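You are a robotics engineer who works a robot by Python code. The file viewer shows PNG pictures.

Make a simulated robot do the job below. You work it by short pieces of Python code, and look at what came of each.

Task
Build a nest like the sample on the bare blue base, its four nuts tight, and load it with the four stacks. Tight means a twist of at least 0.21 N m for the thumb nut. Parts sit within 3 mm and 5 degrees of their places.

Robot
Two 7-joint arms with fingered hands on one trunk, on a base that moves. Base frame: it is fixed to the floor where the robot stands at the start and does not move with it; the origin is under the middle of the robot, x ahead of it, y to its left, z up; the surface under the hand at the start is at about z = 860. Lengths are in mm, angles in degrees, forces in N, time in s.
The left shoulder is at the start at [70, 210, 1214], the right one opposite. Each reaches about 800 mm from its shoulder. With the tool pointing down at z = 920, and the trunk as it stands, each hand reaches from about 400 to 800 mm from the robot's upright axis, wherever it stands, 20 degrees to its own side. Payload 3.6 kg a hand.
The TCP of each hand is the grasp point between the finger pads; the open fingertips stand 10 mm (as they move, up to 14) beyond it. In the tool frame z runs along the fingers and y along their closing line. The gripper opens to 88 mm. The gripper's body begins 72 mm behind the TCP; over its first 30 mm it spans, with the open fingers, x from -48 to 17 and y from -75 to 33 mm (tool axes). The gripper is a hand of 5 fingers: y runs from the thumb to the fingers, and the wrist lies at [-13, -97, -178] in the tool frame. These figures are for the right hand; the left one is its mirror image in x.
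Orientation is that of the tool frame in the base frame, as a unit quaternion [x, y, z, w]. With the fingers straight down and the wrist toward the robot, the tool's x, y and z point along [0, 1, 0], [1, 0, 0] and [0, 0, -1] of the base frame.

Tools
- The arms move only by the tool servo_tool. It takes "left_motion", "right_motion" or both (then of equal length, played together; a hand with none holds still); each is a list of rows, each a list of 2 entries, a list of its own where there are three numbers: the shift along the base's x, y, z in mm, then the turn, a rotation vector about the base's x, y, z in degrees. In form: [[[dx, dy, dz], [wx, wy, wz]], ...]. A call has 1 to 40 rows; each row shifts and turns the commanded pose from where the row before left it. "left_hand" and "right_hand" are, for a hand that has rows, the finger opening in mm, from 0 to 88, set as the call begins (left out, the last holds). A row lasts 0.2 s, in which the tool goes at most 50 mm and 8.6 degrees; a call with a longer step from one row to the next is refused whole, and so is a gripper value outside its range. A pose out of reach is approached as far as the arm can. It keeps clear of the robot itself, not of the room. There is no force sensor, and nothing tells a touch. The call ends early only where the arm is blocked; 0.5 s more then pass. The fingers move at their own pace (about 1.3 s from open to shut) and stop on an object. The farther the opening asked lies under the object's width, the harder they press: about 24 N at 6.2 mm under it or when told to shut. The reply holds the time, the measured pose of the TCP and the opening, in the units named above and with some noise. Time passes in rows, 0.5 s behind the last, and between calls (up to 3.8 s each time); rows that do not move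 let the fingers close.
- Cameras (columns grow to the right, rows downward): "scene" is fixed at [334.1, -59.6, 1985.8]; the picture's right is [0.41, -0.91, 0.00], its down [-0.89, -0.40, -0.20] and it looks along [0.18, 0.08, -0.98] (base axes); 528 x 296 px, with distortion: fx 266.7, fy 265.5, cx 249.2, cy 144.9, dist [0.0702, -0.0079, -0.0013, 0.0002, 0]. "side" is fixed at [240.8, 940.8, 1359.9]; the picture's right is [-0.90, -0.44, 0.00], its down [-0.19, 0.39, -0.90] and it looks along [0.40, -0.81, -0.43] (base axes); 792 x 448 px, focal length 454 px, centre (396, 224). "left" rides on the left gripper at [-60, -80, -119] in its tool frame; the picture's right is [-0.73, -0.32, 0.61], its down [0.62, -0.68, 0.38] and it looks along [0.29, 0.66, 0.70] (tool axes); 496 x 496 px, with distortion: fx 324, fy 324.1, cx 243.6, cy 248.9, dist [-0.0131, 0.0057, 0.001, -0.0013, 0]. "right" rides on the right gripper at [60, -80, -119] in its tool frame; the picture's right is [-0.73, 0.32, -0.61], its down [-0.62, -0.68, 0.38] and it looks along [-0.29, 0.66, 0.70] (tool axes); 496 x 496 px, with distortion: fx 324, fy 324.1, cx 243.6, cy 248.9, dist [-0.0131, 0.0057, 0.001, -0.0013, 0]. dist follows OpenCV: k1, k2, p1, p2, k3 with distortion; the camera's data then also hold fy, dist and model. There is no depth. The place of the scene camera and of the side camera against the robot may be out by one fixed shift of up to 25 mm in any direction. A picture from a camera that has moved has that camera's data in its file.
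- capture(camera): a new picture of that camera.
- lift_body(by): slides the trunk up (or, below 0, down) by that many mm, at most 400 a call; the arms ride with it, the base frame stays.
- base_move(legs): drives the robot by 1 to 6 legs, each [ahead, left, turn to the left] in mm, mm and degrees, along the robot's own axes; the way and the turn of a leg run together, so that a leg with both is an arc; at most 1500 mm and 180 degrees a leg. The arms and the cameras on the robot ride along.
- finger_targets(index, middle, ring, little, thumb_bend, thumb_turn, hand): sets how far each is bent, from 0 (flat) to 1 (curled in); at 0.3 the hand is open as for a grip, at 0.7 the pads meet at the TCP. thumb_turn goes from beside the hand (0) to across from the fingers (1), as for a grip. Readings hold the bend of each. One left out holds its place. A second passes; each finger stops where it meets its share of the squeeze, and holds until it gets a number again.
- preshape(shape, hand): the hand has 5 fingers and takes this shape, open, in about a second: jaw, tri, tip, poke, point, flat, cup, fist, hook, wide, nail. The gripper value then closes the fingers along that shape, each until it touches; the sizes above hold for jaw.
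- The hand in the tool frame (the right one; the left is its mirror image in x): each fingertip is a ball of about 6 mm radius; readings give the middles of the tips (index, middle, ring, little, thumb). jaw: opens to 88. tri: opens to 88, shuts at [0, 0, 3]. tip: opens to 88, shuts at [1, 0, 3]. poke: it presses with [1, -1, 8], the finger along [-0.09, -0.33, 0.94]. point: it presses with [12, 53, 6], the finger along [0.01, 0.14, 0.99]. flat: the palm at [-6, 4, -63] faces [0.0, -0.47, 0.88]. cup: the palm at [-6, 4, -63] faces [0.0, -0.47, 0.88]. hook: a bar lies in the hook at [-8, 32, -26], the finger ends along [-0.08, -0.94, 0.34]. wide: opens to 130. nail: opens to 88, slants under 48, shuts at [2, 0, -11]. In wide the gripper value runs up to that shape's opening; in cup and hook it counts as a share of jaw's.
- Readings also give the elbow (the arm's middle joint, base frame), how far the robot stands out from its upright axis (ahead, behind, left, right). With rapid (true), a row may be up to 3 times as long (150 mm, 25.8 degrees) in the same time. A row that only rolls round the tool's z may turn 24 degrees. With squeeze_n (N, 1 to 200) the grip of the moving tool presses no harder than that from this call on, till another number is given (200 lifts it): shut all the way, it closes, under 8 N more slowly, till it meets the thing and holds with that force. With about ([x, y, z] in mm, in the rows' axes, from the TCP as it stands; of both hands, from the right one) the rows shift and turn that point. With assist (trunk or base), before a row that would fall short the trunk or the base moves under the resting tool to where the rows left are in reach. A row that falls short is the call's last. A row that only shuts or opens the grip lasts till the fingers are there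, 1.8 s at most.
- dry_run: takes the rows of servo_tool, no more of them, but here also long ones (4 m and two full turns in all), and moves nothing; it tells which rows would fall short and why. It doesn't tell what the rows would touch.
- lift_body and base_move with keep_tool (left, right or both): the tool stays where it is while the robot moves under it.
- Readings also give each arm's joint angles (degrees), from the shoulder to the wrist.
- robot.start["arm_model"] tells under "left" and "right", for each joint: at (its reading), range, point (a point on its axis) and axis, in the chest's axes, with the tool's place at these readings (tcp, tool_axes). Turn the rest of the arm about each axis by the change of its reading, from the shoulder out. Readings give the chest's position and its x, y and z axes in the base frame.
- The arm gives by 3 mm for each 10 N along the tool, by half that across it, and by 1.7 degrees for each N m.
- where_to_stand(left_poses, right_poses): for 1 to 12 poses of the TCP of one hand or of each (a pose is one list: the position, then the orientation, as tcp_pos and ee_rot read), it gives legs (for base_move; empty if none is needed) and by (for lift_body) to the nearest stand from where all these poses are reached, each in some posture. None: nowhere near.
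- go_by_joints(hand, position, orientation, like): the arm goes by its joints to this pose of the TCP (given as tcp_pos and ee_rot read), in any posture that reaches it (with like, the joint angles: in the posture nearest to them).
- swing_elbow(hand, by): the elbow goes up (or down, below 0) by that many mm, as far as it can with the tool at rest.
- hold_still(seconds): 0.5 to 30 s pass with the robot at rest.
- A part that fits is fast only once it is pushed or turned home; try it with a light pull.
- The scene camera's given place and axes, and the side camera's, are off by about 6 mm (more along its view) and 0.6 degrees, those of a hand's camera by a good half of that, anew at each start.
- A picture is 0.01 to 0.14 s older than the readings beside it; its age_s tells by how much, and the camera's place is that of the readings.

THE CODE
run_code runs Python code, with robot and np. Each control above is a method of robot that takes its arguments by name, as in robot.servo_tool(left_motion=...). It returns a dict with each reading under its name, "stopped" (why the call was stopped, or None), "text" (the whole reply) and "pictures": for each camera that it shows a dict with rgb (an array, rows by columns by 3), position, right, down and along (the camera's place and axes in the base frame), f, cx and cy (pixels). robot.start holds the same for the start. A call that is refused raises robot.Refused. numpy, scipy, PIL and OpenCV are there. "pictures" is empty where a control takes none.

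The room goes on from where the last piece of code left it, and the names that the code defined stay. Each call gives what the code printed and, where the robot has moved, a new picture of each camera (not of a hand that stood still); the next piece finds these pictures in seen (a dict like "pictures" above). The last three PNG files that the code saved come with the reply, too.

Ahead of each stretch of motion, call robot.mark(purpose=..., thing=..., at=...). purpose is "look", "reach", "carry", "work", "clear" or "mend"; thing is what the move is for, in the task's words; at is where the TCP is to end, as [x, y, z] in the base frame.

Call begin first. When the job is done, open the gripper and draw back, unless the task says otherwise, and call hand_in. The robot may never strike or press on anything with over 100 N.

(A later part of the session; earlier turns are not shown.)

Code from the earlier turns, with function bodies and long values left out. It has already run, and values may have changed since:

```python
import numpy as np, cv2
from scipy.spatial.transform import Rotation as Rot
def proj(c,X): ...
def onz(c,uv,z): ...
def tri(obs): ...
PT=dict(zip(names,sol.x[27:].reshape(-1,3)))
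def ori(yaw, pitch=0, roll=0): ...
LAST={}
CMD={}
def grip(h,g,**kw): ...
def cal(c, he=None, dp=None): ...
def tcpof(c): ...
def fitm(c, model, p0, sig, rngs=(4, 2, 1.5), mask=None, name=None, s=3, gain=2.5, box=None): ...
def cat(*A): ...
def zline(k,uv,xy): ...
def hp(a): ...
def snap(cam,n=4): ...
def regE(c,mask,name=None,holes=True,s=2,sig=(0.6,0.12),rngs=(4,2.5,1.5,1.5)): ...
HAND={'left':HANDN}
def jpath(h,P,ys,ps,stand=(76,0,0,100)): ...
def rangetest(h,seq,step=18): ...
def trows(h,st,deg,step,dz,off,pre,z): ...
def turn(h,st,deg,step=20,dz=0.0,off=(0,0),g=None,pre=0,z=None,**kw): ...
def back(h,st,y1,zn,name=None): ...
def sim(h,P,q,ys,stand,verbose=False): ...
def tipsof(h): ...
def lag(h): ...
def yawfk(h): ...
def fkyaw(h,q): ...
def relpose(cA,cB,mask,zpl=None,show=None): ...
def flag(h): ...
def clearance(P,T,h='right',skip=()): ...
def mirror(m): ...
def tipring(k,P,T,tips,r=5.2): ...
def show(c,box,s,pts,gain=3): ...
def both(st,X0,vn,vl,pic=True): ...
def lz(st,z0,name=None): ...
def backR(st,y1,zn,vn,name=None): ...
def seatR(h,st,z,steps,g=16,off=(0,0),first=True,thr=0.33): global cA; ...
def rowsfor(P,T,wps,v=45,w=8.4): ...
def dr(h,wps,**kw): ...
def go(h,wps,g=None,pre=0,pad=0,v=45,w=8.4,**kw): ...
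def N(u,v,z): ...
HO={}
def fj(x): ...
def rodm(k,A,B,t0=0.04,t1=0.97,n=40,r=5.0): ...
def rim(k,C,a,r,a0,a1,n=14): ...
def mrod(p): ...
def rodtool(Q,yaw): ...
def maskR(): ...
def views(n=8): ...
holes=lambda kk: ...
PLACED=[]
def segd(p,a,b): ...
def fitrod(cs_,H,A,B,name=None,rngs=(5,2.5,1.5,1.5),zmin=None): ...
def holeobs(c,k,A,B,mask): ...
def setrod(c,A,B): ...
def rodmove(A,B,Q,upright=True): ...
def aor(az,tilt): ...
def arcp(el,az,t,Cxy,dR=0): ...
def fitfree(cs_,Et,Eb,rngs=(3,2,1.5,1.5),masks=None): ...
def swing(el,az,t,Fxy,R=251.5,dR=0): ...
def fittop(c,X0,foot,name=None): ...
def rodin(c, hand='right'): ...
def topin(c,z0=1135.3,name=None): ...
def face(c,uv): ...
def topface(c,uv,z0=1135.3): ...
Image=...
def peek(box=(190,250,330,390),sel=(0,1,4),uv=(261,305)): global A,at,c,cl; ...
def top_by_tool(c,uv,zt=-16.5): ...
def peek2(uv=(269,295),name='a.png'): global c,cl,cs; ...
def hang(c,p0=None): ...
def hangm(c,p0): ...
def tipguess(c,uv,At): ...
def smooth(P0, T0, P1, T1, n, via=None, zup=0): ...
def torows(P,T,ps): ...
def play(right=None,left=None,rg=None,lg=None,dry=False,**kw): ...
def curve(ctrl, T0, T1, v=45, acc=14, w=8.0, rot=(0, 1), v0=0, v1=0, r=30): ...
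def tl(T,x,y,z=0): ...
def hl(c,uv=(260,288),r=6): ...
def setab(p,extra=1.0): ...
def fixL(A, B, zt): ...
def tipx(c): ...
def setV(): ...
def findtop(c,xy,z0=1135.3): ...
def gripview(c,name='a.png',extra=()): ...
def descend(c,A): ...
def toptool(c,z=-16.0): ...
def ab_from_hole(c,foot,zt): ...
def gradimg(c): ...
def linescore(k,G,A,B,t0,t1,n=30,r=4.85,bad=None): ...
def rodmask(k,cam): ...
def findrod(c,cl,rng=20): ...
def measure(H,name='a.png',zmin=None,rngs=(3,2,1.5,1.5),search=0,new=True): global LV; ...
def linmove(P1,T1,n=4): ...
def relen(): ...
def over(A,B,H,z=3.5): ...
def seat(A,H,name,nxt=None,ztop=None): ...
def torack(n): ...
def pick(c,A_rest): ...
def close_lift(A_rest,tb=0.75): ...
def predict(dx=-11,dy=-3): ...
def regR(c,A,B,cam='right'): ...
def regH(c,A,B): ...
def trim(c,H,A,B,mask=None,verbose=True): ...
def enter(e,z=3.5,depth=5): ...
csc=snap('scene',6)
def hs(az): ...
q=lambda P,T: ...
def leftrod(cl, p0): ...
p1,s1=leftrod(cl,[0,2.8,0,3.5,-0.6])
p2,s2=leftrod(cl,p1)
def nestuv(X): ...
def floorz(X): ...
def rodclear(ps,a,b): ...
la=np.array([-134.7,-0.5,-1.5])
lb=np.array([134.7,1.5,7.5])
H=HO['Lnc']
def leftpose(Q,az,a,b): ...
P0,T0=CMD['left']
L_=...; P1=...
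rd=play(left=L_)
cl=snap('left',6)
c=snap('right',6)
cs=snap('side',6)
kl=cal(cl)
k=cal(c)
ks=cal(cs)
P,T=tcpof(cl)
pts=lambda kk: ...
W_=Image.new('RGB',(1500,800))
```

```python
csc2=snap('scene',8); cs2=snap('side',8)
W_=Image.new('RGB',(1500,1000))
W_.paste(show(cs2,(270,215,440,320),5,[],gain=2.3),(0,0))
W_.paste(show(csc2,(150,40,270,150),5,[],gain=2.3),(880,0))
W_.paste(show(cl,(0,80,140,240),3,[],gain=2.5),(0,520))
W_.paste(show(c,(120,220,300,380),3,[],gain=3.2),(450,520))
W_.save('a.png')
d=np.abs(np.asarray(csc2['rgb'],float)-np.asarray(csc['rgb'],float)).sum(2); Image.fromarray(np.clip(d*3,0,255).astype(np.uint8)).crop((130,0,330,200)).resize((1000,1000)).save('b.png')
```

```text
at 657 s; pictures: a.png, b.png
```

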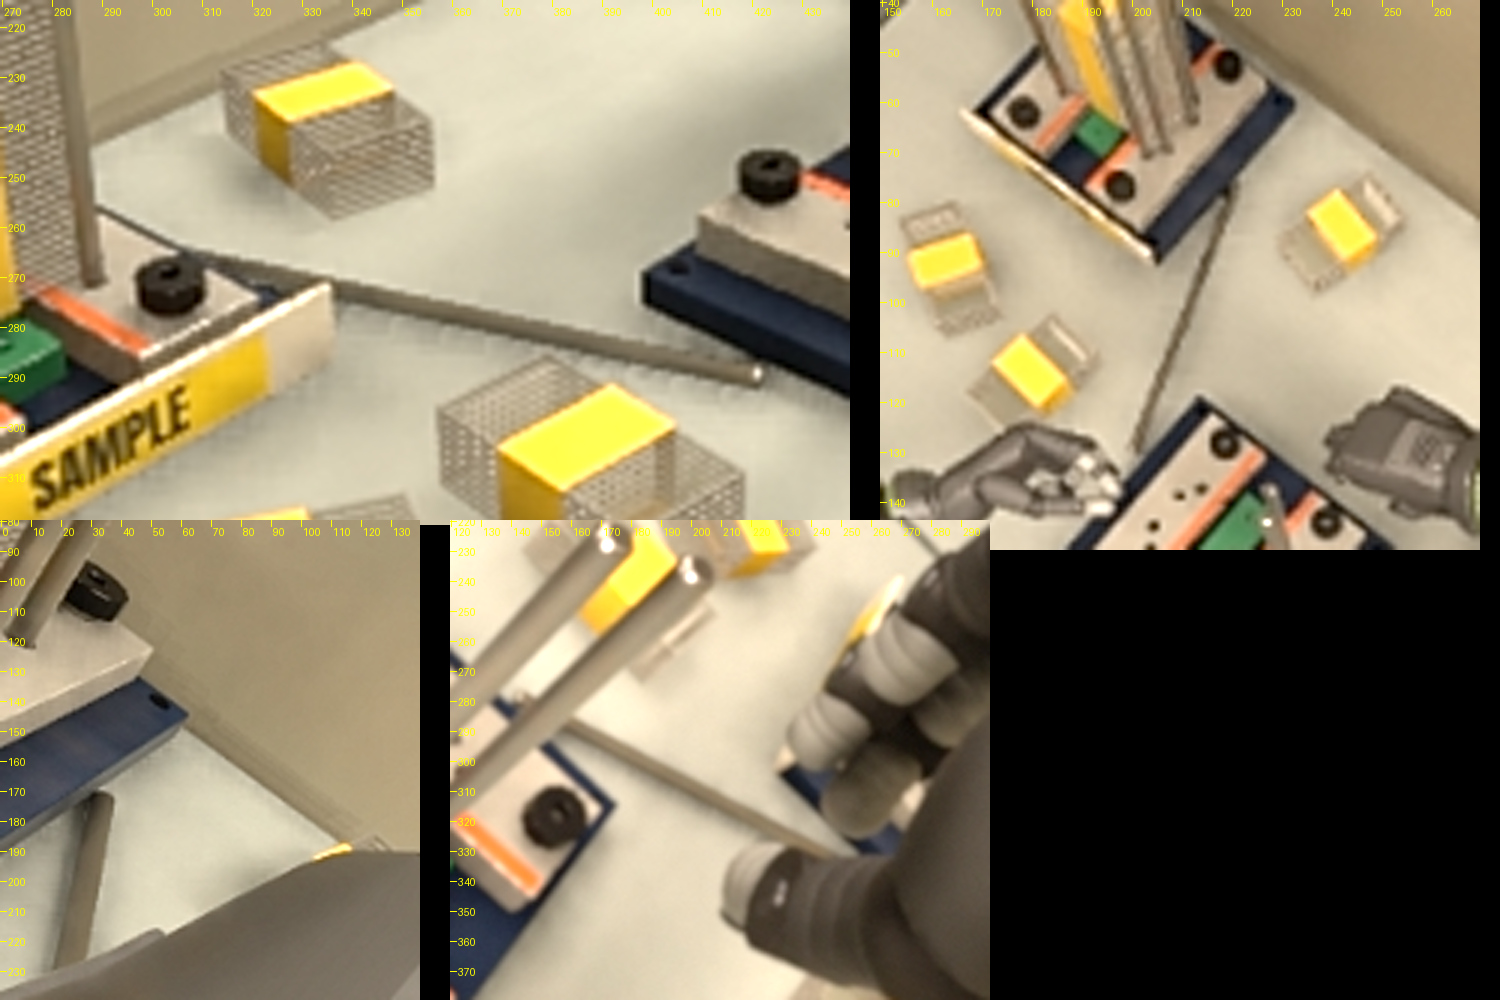

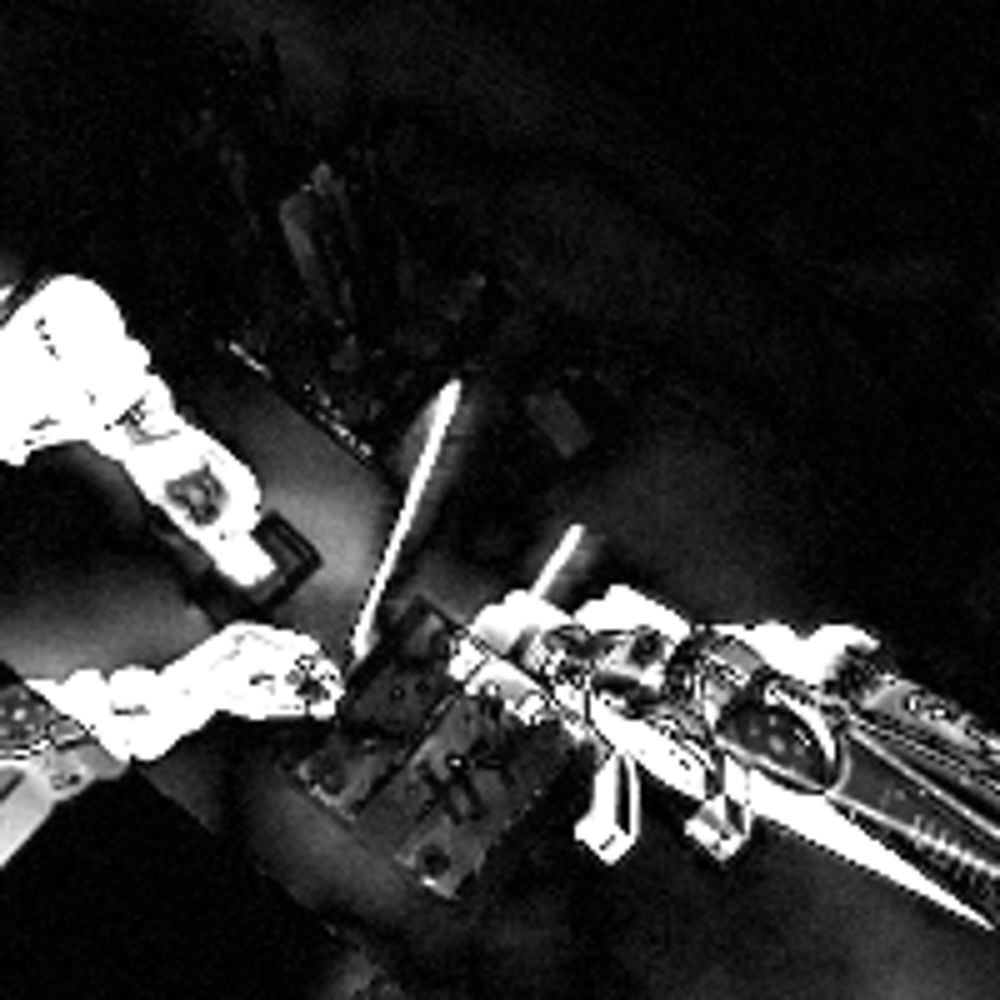

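```python
ks,kc=cal(cs2),cal(csc2); regE(c,HAND['right'],sig=(1.5,0.2),rngs=(3,2,1.5,1.5)); regR(c,np.array([497,76,1400.]),np.array([497,76,1399.])); k=cal(c)
regE(cl,HAND['left'],sig=(1.5,0.15)); kl=cal(cl)
En=onz(ks,np.array([421,289.3]),864.9); print(En,onz(kc,np.array([200.5,129.5]),864.9),onz(k,np.array([143.5,279.5]),864.9))
Ef=onz(kc,np.array([218.5,78.5]),864.9); print(Ef,onz(kl,np.array([33,172.]),864.9))
Ef=onz(kl,np.array([33,172.]),864.9)
En,Ef=fitfree([cl,c,cs2,csc2],En,Ef)
print('sample corners',[onz(kc,np.array(u,float),877.5).round(0) for u in ((205,91),(232,60),(166,62))],'label end',zline(ks,np.array([335.5,271.5]),onz(kc,np.array([204.5,91.]),880)[:2]))
print('base corner',onz(kc,np.array([213.5,119.]),877.5),nestuv(onz(kc,np.array([213.5,119.]),877.5)))
print('S2',[onz(kc,np.array(u,float),895).round(0) for u in ((184.5,102.5),(193,111),(177,126),(167,117))])
```

```text
regE dp [-2.13 -2.   -2.7   0.19 -0.05 -0.15] n 244 med 0.59
   regR [-1.39 -1.9  -1.11  0.    0.03 -0.07] holes 1 [[0.1, 0.1]] rod pts 229 0.51
  regE dp [ 0.65 -1.68  0.24  0.11  0.04 -0.03] n 158 med 0.37
[532.82 243.47 864.9 ] [533.27 244.37 864.9 ] [534.33 245.66 864.9 ]
[782.42 275.66 864.9 ] [798.26 270.51 864.9 ]
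  ends [532.69 245.88 864.39] [798.34 269.35 863.19] L 266.7 az -175.0 el 0.3 [50, 50, 140, 140] 0.2
sample corners [array([699., 301., 878.]), array([884., 255., 878.]), array([750., 519., 878.])] label end (np.float64(893.2499999999516), array([-1.5 ,  0.11]))
base corner [597.13 210.59 877.5 ] [[ 97.33 107.36]]
S2 [array([608., 352., 895.]), array([589., 302., 895.]), array([501., 333., 895.]), array([519., 390., 895.])]
at 657 s; pictures: none, as the robot has not moved
```

```python
ax=(Ef-En)*[1,1,0]; ax/=np.linalg.norm(ax); En[2]=864.9; Ef=En+ax*269.0; G=Ef-ax*200; yawr=np.degrees(np.arctan2(ax[1],ax[0]))-90
Tp=ori(yawr,0,3); print(Tp.round(3),G)
Ph=G+[0,0,28]
P0,T0=CMD['left']
L_=curve([P0,np.array([560,240,1020.]),Ph+[0,0,40],Ph],T0,Tp,v=40,acc=12,w=8.2,rot=(0.0,0.85),r=40)
print(len(L_),play(left=L_,dry=True)[:200]); print(dr('left',[(p,t) for p,t in L_[3::3]]+[(Ph,Tp),(G-[0,0,8],Tp)]))
```

```text
[[ 0.99  0.09  0.05]
 [ 0.09 -1.    0.01]
 [ 0.05  0.   -1.  ]] [601.42 251.95 864.9 ]
21 every row is in reach
left fingertips at the last pose, as now bent (base frame): [[596.0, 247.0, 888.0], [611.0, 248.0, 889.0], [620.0, 262.0, 940.0], [628.0, 264.0, 946.0], [601.0, 262.0, 889.0]]
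(18, 'every row is in reach')
at 657 s; pictures: scene, side
```

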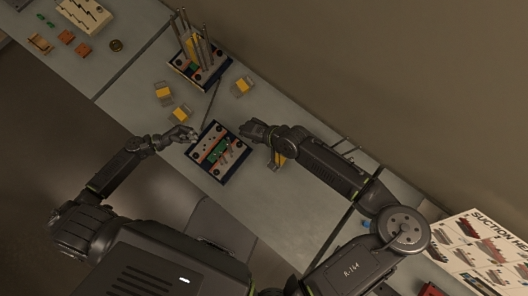

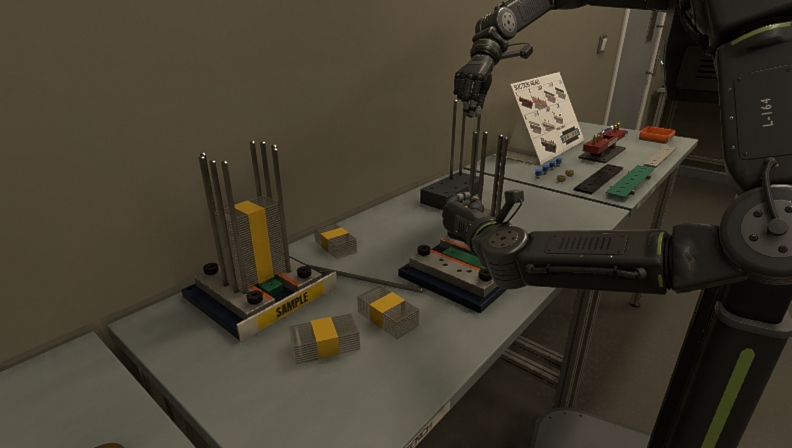

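```python
robot.mark(purpose='mend',thing='dropped rod',at=G.round(0).tolist())
rd=robot.preshape(shape='nail',hand='left')
rd=play(left=L_,lg=21,squeeze_n=200); print(rd['left_fingertips'],rd['left_bend'],rd['left_finger_gap'],rd['left_joint angles'],rd['chest position'])
cl=snap('left',6); cs=snap('side',6); regE(cl,HAND['left'],sig=(1.5,0.15)); kl=cal(cl); P,T=tcpof(cl); ks=cal(cs)
tp=np.array(rd['left_fingertips'])[[0,4]]
pts=lambda kk:[proj(kk,En+(Ef-En)*t) for t in np.linspace(0,1,21)]+list(tipring(kk,P,T,tp))
W_=Image.new('RGB',(1500,900))
W_.paste(show(cl,(120,170,420,470),3,pts(kl),gain=2.3),(0,0))
u=proj(ks,P).astype(int); W_.paste(show(cs,(u[0]-30,u[1]-45,u[0]+30,u[1]+35),10,pts(ks),gain=2.5),(900,0)); W_.save('a.png')
```

```text
t=662.5 left pos [602.7 254.5 891.8] ypr [-84.6    0.37   3.08] gap 21.1 err [ 1.3  2.6 -1.1] rot [-0.37 -0.11  0.33]
[[-2.2, 16.4, -11.3], [6.9, -3.9, -39.2], [21.5, -5.8, -45.2], [30.2, -7.5, -51.8], [-2.4, -17.0, -10.8]] [0.71, 0.93, 0.95, 0.96, 0.5, 1.0] 21.1 [37.0, 31.5, -43.8, 47.5, 90.6, -64.9, -96.9] [79.4, 2.0, 1394.7]
  regE dp [-0.41 -0.3   0.64  0.1   0.05  0.05] n 144 med 0.28
at 663 s; pictures: scene, left, side, a.png
```

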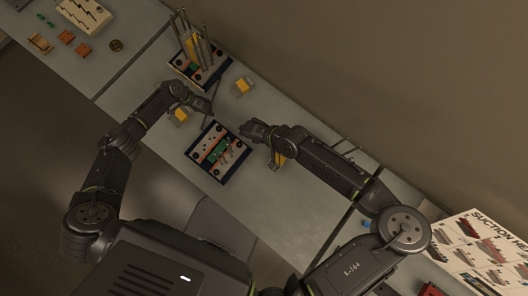

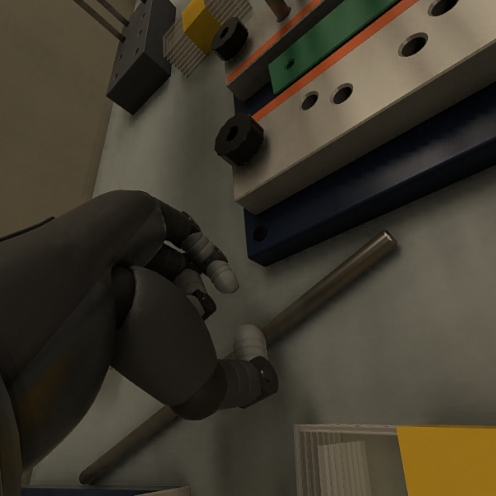

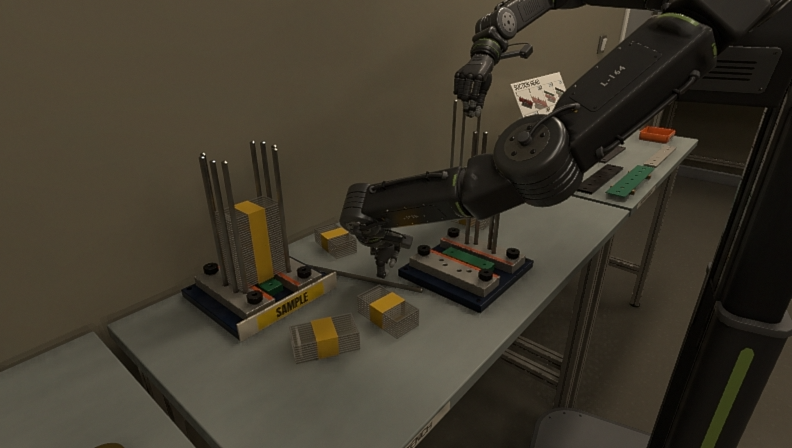

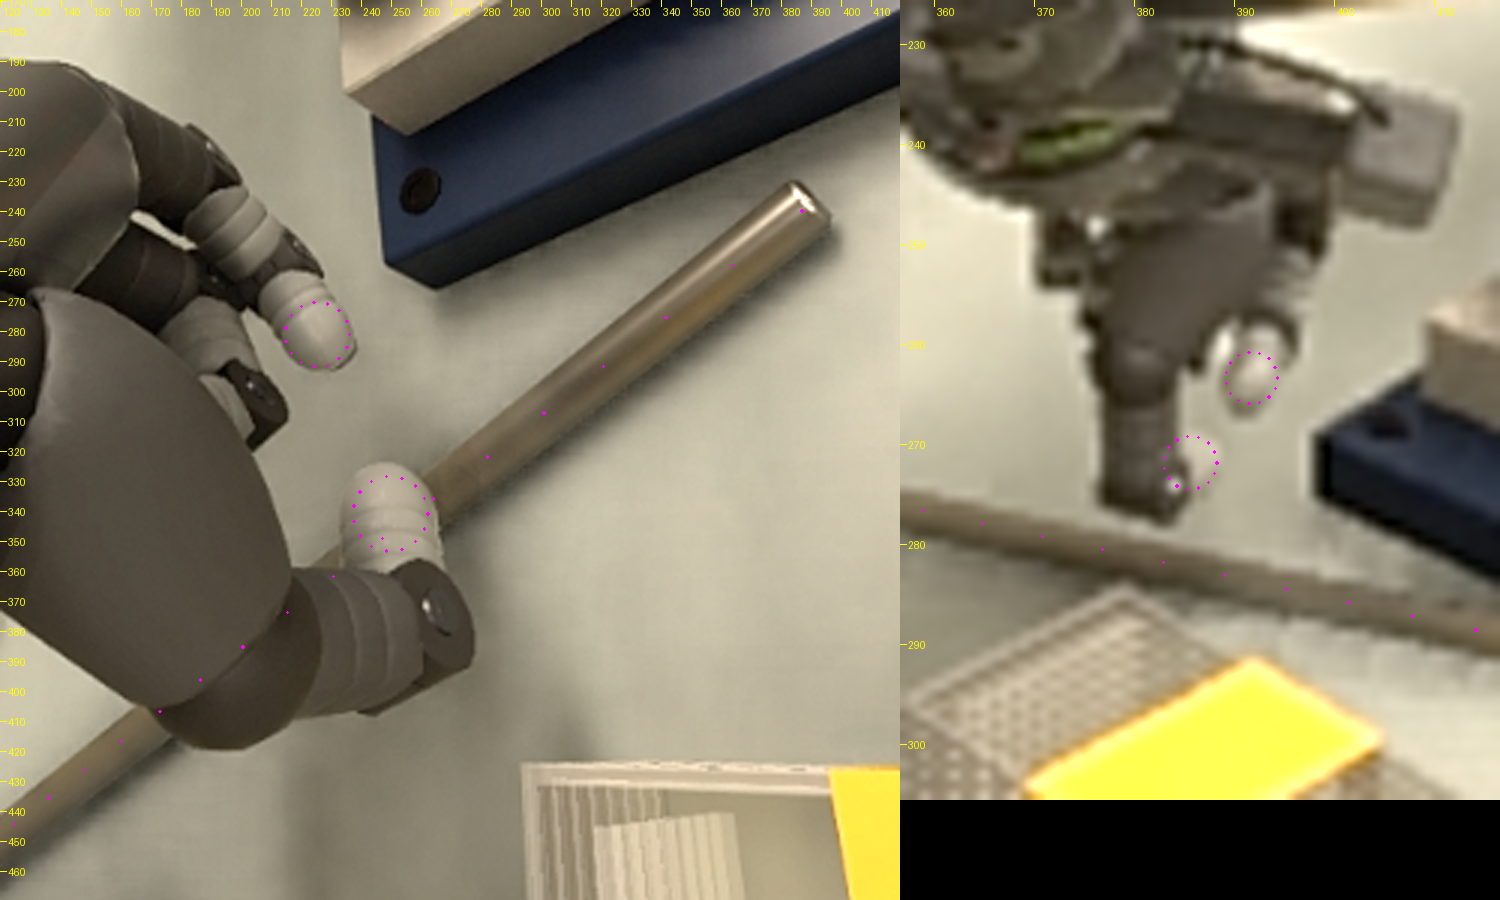

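```python
nv=np.array([-ax[1],ax[0],0])
def mr(p):
    A=En+nv*p[0]+ax*p[2]; B=Ef+nv*p[1]+ax*p[2]
    return cat(rodm(kl,A,B,0.02,0.24,20,4.9),rodm(kl,A,B,0.58,0.97,20,4.9),rim(kl,B-ax*0.5,ax,4.6,130,230,8))
r=fitm(kl,mr,[-1.5,-1.5,0],[3,3,3],rngs=(4,3,2,1.5)); print(r[0],r[2])
En2,Ef2=En+nv*r[0][0],Ef+nv*r[0][1]; ax=(Ef2-En2)/np.linalg.norm(Ef2-En2); G=Ef2-ax*193
mid=np.array([-2.3,-0.3,-11.0])
tgt=np.r_[G[:2],864.3]-T@mid; d=tgt-P; print(tgt,d,P-CMD['left'][0],T.T@ax)
P0,T0=CMD['left']
ps=[(P0+d*[1,1,0]*min(1,f*1.6)+d*[0,0,1]*f,T0) for f in (0.2,0.5,0.75,0.9,1.0)]
print(play(left=ps,dry=True)[:250])
print([ (j['range']) for j in robot.start['arm_model']['left']['joints']] if 'joints' in robot.start['arm_model']['left'] else robot.start['arm_model']['left'].keys())
```

```text
[-0.27  1.24 -1.82] (80, 0.21)
[611.29 252.65 853.44] [  9.27  -1.14 -38.54] [ 0.61  1.84 -0.92] [1.   0.   0.05]
every row is in reach
left fingertips at the last pose, as now bent (base frame): [[610.0, 236.0, 864.0], [616.0, 258.0, 893.0], [629.0, 261.0, 900.0], [638.0, 263.0, 907.0], [607.0, 270.0, 864.0]]
dict_keys(['at', 'range', 'point', 'axis', 'slides', 'tcp', 'tool_axes'])
at 663 s; pictures: scene, side
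```

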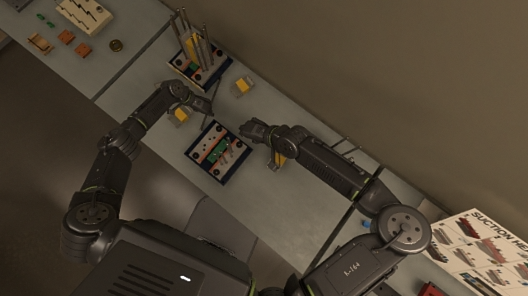

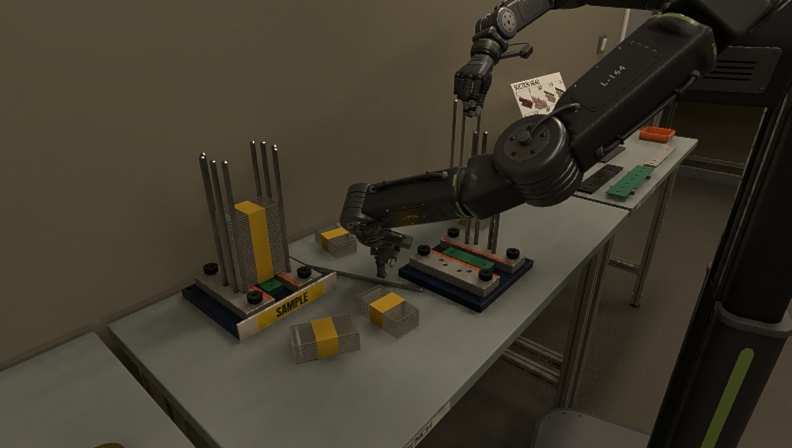

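```python
rd=play(left=ps); print(rd['left_fingertips'],rd['left_joint angles'],rd['chest position'])
def lview(name='a.png',extra=()):
    global cl,cs,kl,ks,P,T
    rd=LAST['rd']; cl=snap('left',6); cs=snap('side',6); kl=cal(cl); P,T=tcpof(cl); ks=cal(cs); tp=np.array(rd['left_fingertips'])[[0,4]]
    pts=lambda kk:[proj(kk,X) for X in extra]+list(tipring(kk,P,T,tp))
    W_=Image.new('RGB',(1500,900))
    W_.paste(show(cl,(150,220,330,400),5,pts(kl),gain=2.6),(0,0))
    u=proj(ks,P).astype(int); W_.paste(show(cs,(u[0]-30,u[1]-45,u[0]+30,u[1]+35),10,pts(ks),gain=2.5),(900,0)); W_.save(name)
lview(extra=[En2+(Ef2-En2)*t for t in np.linspace(0,1,41)])
```

```text
t=664.1 left pos [613.8 253.1 854.8] ypr [-84.49   0.49   3.07] gap 22.4 err [3.1 2.3 0.4] rot [-0.48 -0.12  0.44]
[[-2.4, 16.0, -12.7], [6.9, -3.9, -39.2], [21.5, -5.8, -45.2], [30.2, -7.5, -51.8], [-1.6, -17.2, -11.8]] [47.4, 17.4, -42.6, 11.7, 93.2, -65.0, -118.3] [79.1, -0.1, 1396.5]
at 664 s; pictures: scene, left, side, a.png
```

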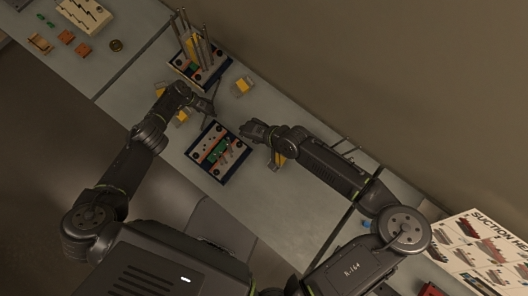

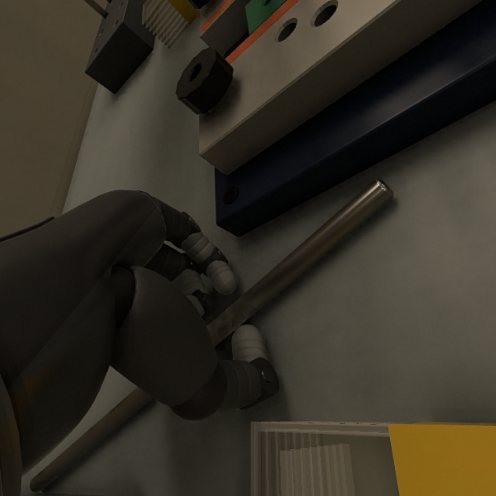

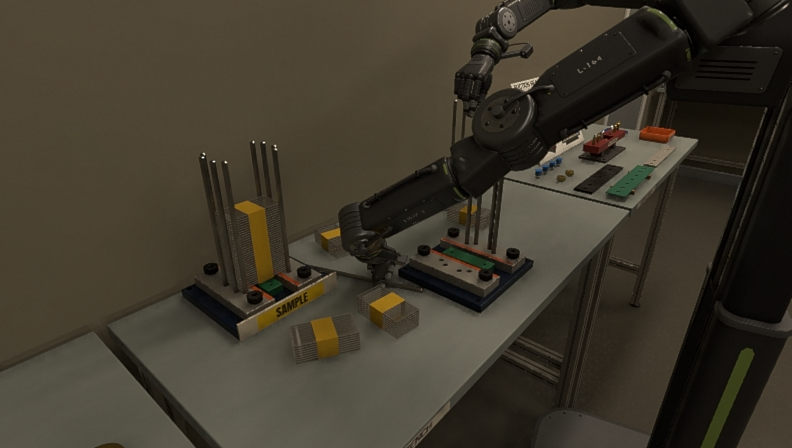

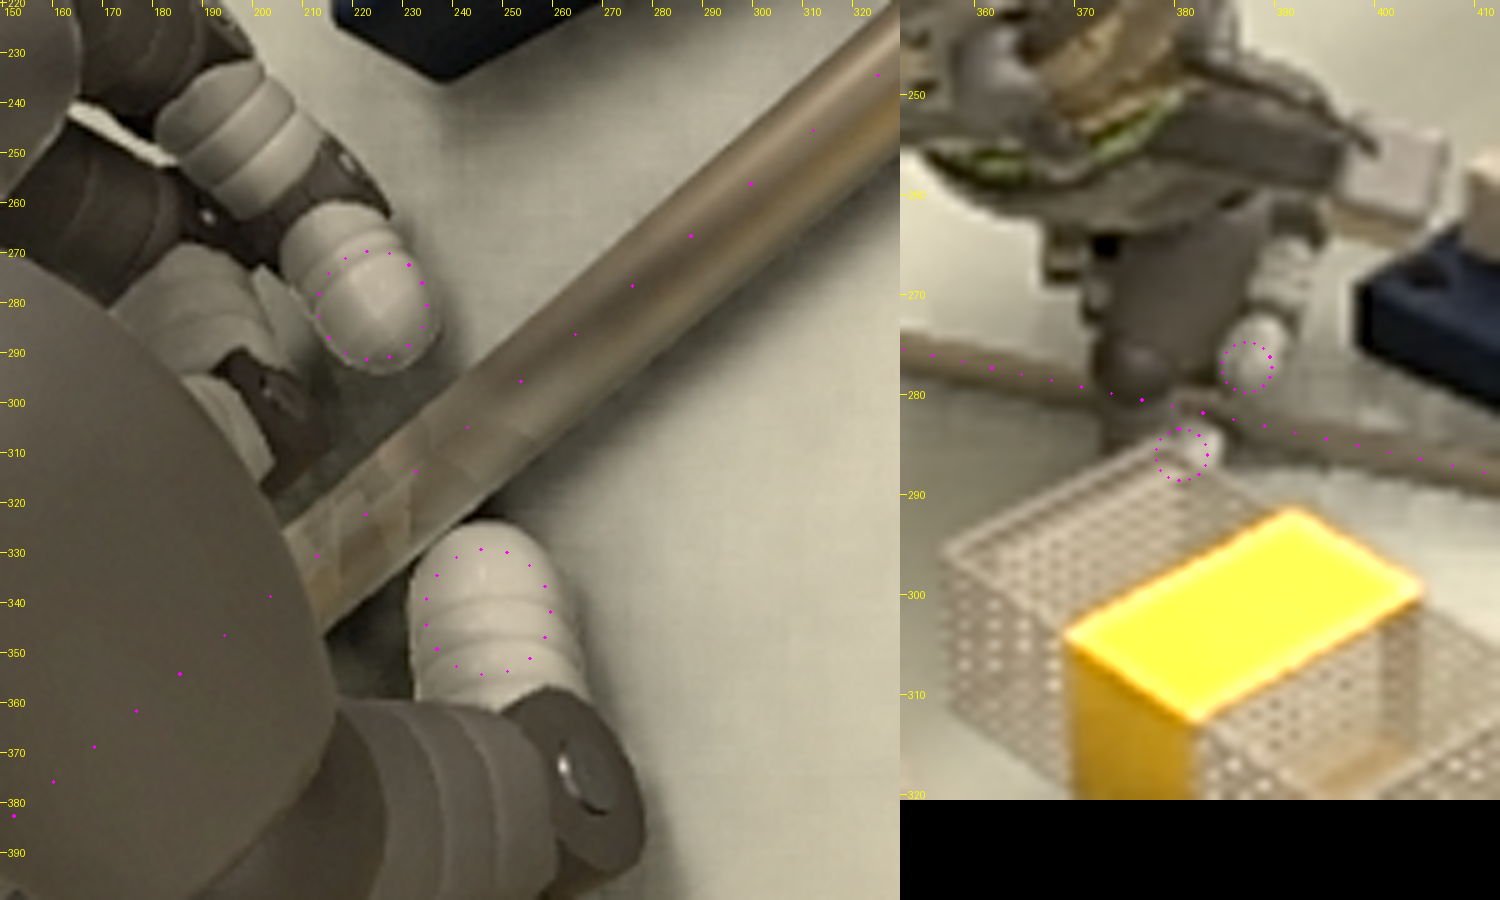

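```python
rd=grip('left',0,squeeze_n=5); print(rd['left_finger_gap'])
lview('b.png')
P0,T0=CMD['left']
rd=play(left=[(P0+[-0.2*z,0,z],T0) for z in (4,12)]); print(rd['left_fingertips'],rd['left_finger_gap'])
lview('a.png')
```

```text
t=664.9 left pos [613.  251.9 855.5] ypr [-84.6    0.49   3.07] gap 11.2 err [2.3 1.1 1.1] rot [-0.48 -0.12  0.32]
 tips [[-3.4, 9.8, -10.2], [6.9, -3.9, -39.2], [21.5, -5.8, -45.2], [30.2, -7.5, -51.8], [-2.2, -12.5, -12.4]]
11.2
t=665.9 left pos [608.7 253.5 863.9] ypr [-84.61   0.26   3.08] gap 4.4 err [ 0.4  2.7 -2.5] rot [-0.25 -0.11  0.33]
[[-2.5, 7.4, -9.8], [6.5, -3.8, -45.8], [20.2, -5.6, -51.2], [30.0, -7.0, -56.5], [-1.7, -10.5, -11.9]] 4.4
at 666 s; pictures: scene, left, side, b.png, a.png
```

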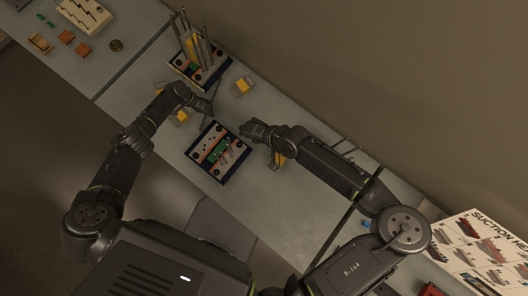

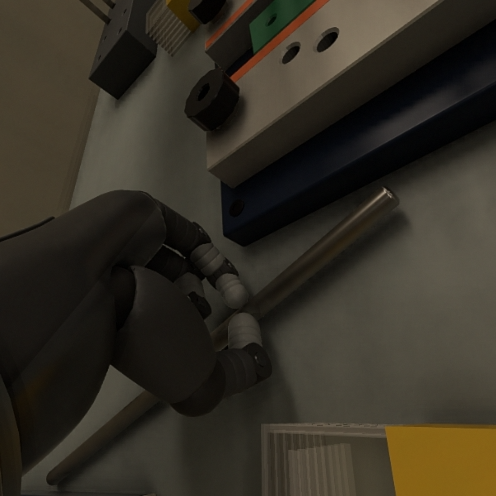

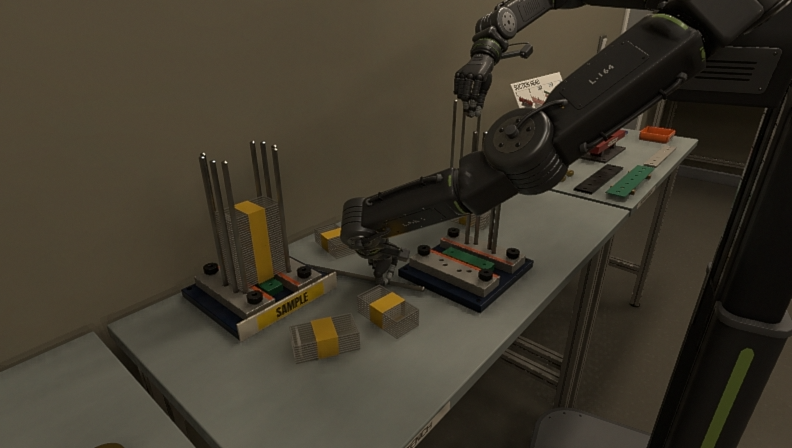

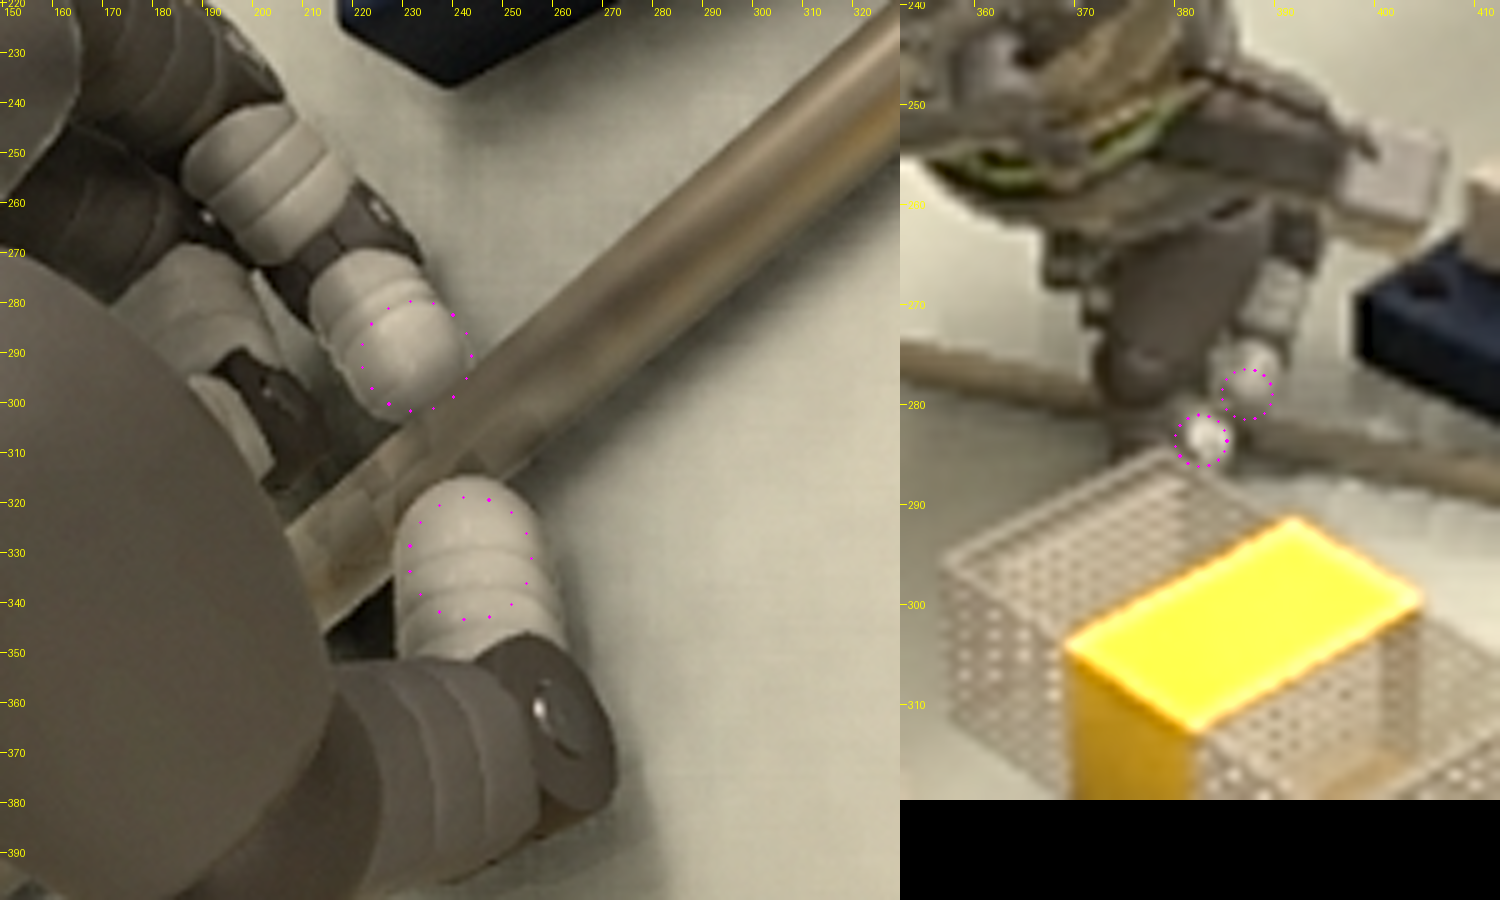

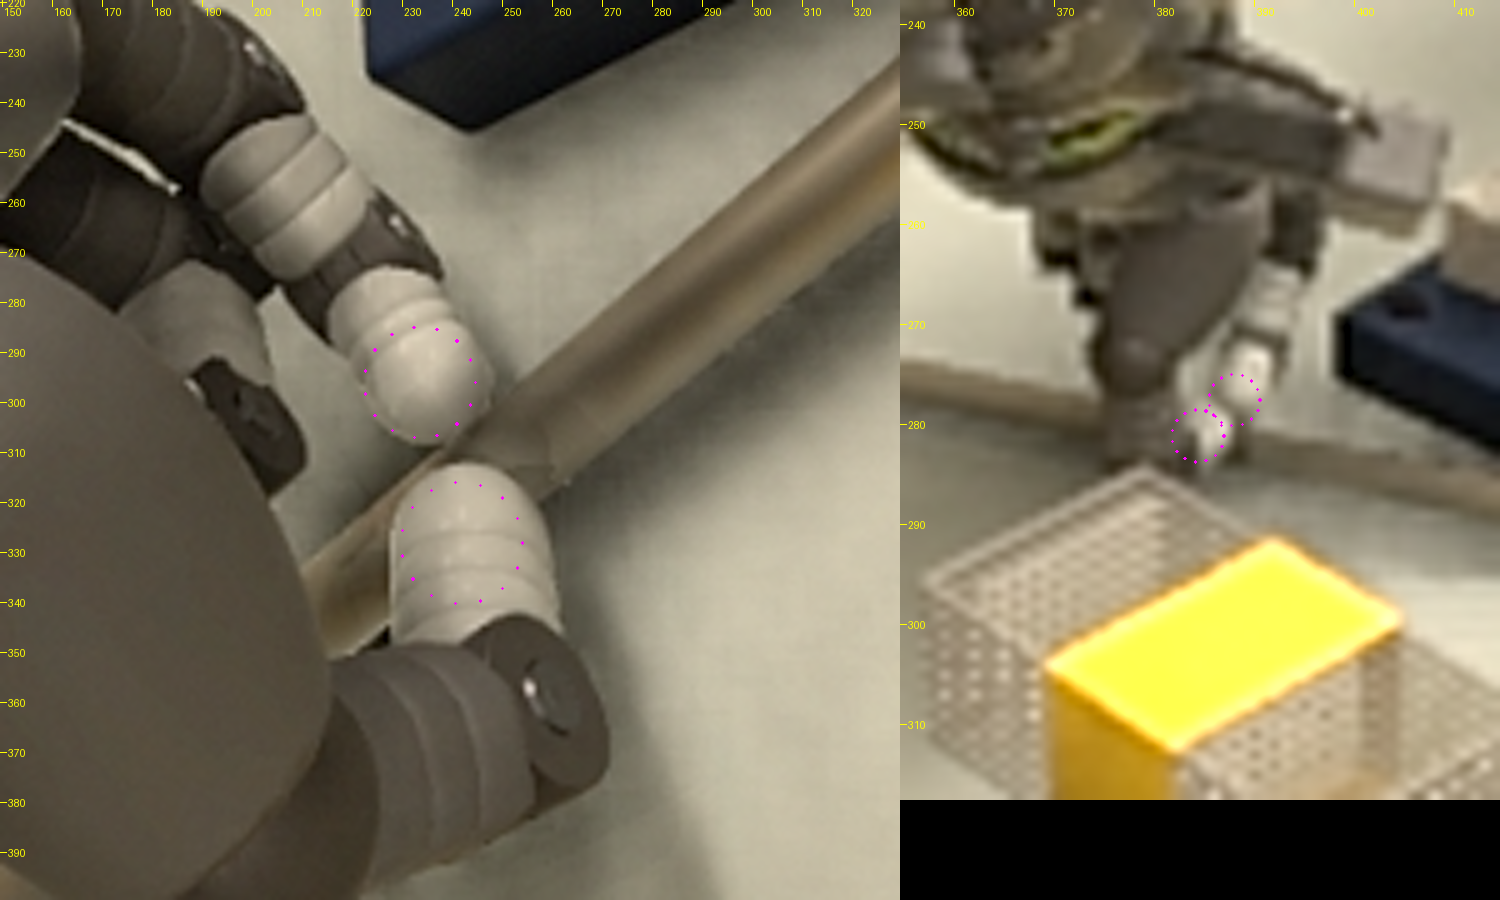

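```python
cl=snap('left',6); cs=snap('side',8); regE(cl,HAND['left'],sig=(1.5,0.15)); kl=cal(cl); P,T=tcpof(cl); ks=cal(cs); print(cl['tips'])
c=snap('right',6); regE(c,HAND['right'],sig=(1.5,0.2),rngs=(3,2,1.5,1.5)); regR(c,np.array([497,76,1400.]),np.array([497,76,1399.]))
X,er=tri([(kl,np.array([387.5,196.])),(ks,np.array([423,288.]))]); print(X,er)
A_,B_=fitfree([cl,cs,c],X,Ef2); a=(B_-A_)/np.linalg.norm(B_-A_); q=A_+a*((P-A_)@a); print('rod at hand, tool',T.T@(q-P),T.T@a)
W_=Image.new('RGB',(1500,900))
W_.paste(show(cs,(350,260,440,305),10,[proj(ks,En2),proj(ks,A_)],gain=2.5),(0,0)); W_.paste(show(cs2,(350,260,440,305),10,[proj(ks,En2)],gain=2.5),(0,450))
W_.paste(show(cl,(300,150,450,300),4,[proj(kl,En2),proj(kl,A_)],gain=2.5),(900,0)); W_.save('a.png')
```

```text
regE dp [ 0.65 -0.27  1.23  0.12  0.05  0.09] n 77 med 0.35
[[ -2.5   7.4  -9.8]
 [  6.5  -3.8 -45.8]
 [ 20.2  -5.6 -51.2]
 [ 30.   -7.  -56.5]
 [ -1.7 -10.5 -11.9]]
  regE dp [-2.2  -1.65 -2.    0.24 -0.1  -0.1 ] n 244 med 0.57
   regR [-1.38 -1.29 -0.62  0.03  0.04 -0.12] holes 1 [[0.2, 0.2]] rod pts 229 0.51
[527.15 248.59 872.36] [1.7421693687804787, 0.303473964231071]
  ends [527.17 247.6  869.6 ] [800.6  267.98 861.67] L 274.3 az -175.7 el 1.7 [89, 140, 41] 0.2
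rod at hand, tool [ 0.25 -0.83 -2.74] [1.   0.02 0.08]
at 666 s; pictures: a.png
```

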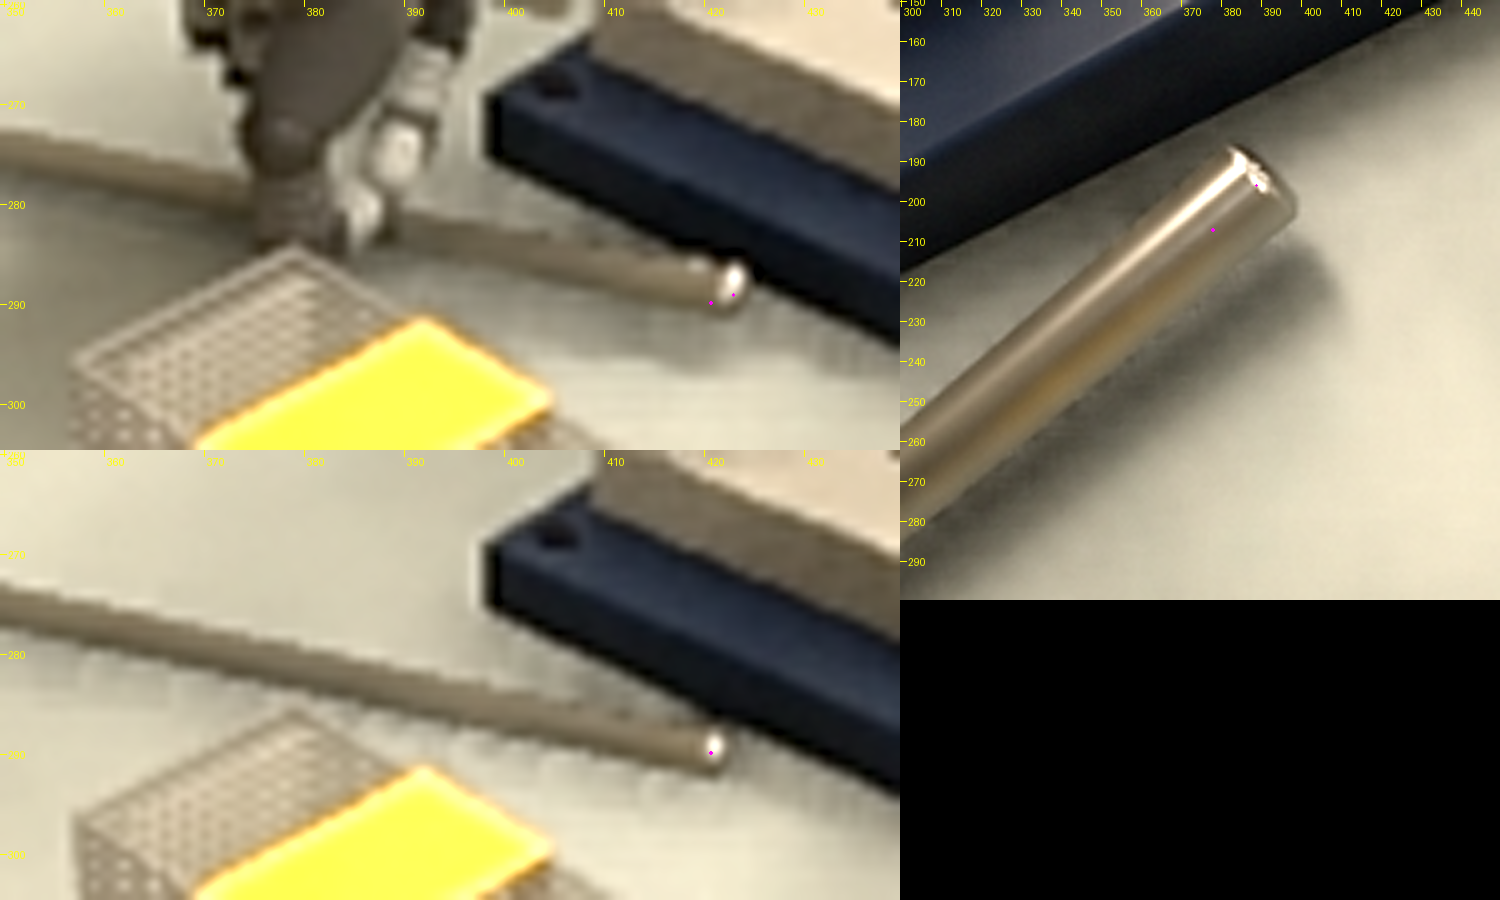

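```python
def lline(cl,p0):
    # rod line in the left tool frame with y at the grip fixed
    P,T=tcpof(cl); k=cal(cl)
    def mrod(p):
        a=np.array([1,p[1]/100,p[2]/100]); a/=np.linalg.norm(a); C=np.array([-2.2,-1.5,p[0]])
        A,B=P+T@(C-a*p[3]),P+T@(C+a*(269.5-p[3]))
        return cat(rodm(k,A,B,0.01,0.22,20,4.9),rodm(k,A,B,0.6,0.97,20,4.9),rim(k,A+T@a*0.6,-T@a,4.5,130,230,10),rim(k,B-T@a*0.5,T@a,4.6,130,230,8))
    r=fitm(k,mrod,p0,[3,2,3,3],rngs=(5,3,2,1.5)); return r[0].round(2),r[2]
p1,s1=lline(cl,[-5.5,1,8,78]); print(p1,s1)
P0,T0=CMD['left']
rd=play(left=[(P0-ax*d_+[0,0,z],T0) for d_,z in ((0,0),(0,0),(0,0),(1,4),(4,9))],lg=0,squeeze_n=8); print(rd['left_fingertips'],rd['left_finger_gap'])
lview('a.png'); p2,s2=lline(cl,p1+[0,0,4,0]); print(p2,s2)
```

```text
[-3.83  1.38  7.29 80.11] (96, 0.3)
t=667.4 left pos [604.6 253.8 873.2] ypr [-84.6    0.37   3.08] gap 2.6 err [ 0.3  3.4 -2.2] rot [-0.37 -0.11  0.33]
[[-3.2, 6.4, -9.9], [7.3, -1.5, -49.3], [21.9, -4.5, -55.1], [30.7, -4.0, -58.8], [-1.8, -10.8, -11.1]] 2.6
[-2.88  0.99 12.32 79.08] (98, 0.3)
at 667 s; pictures: scene, left, side, a.png
```

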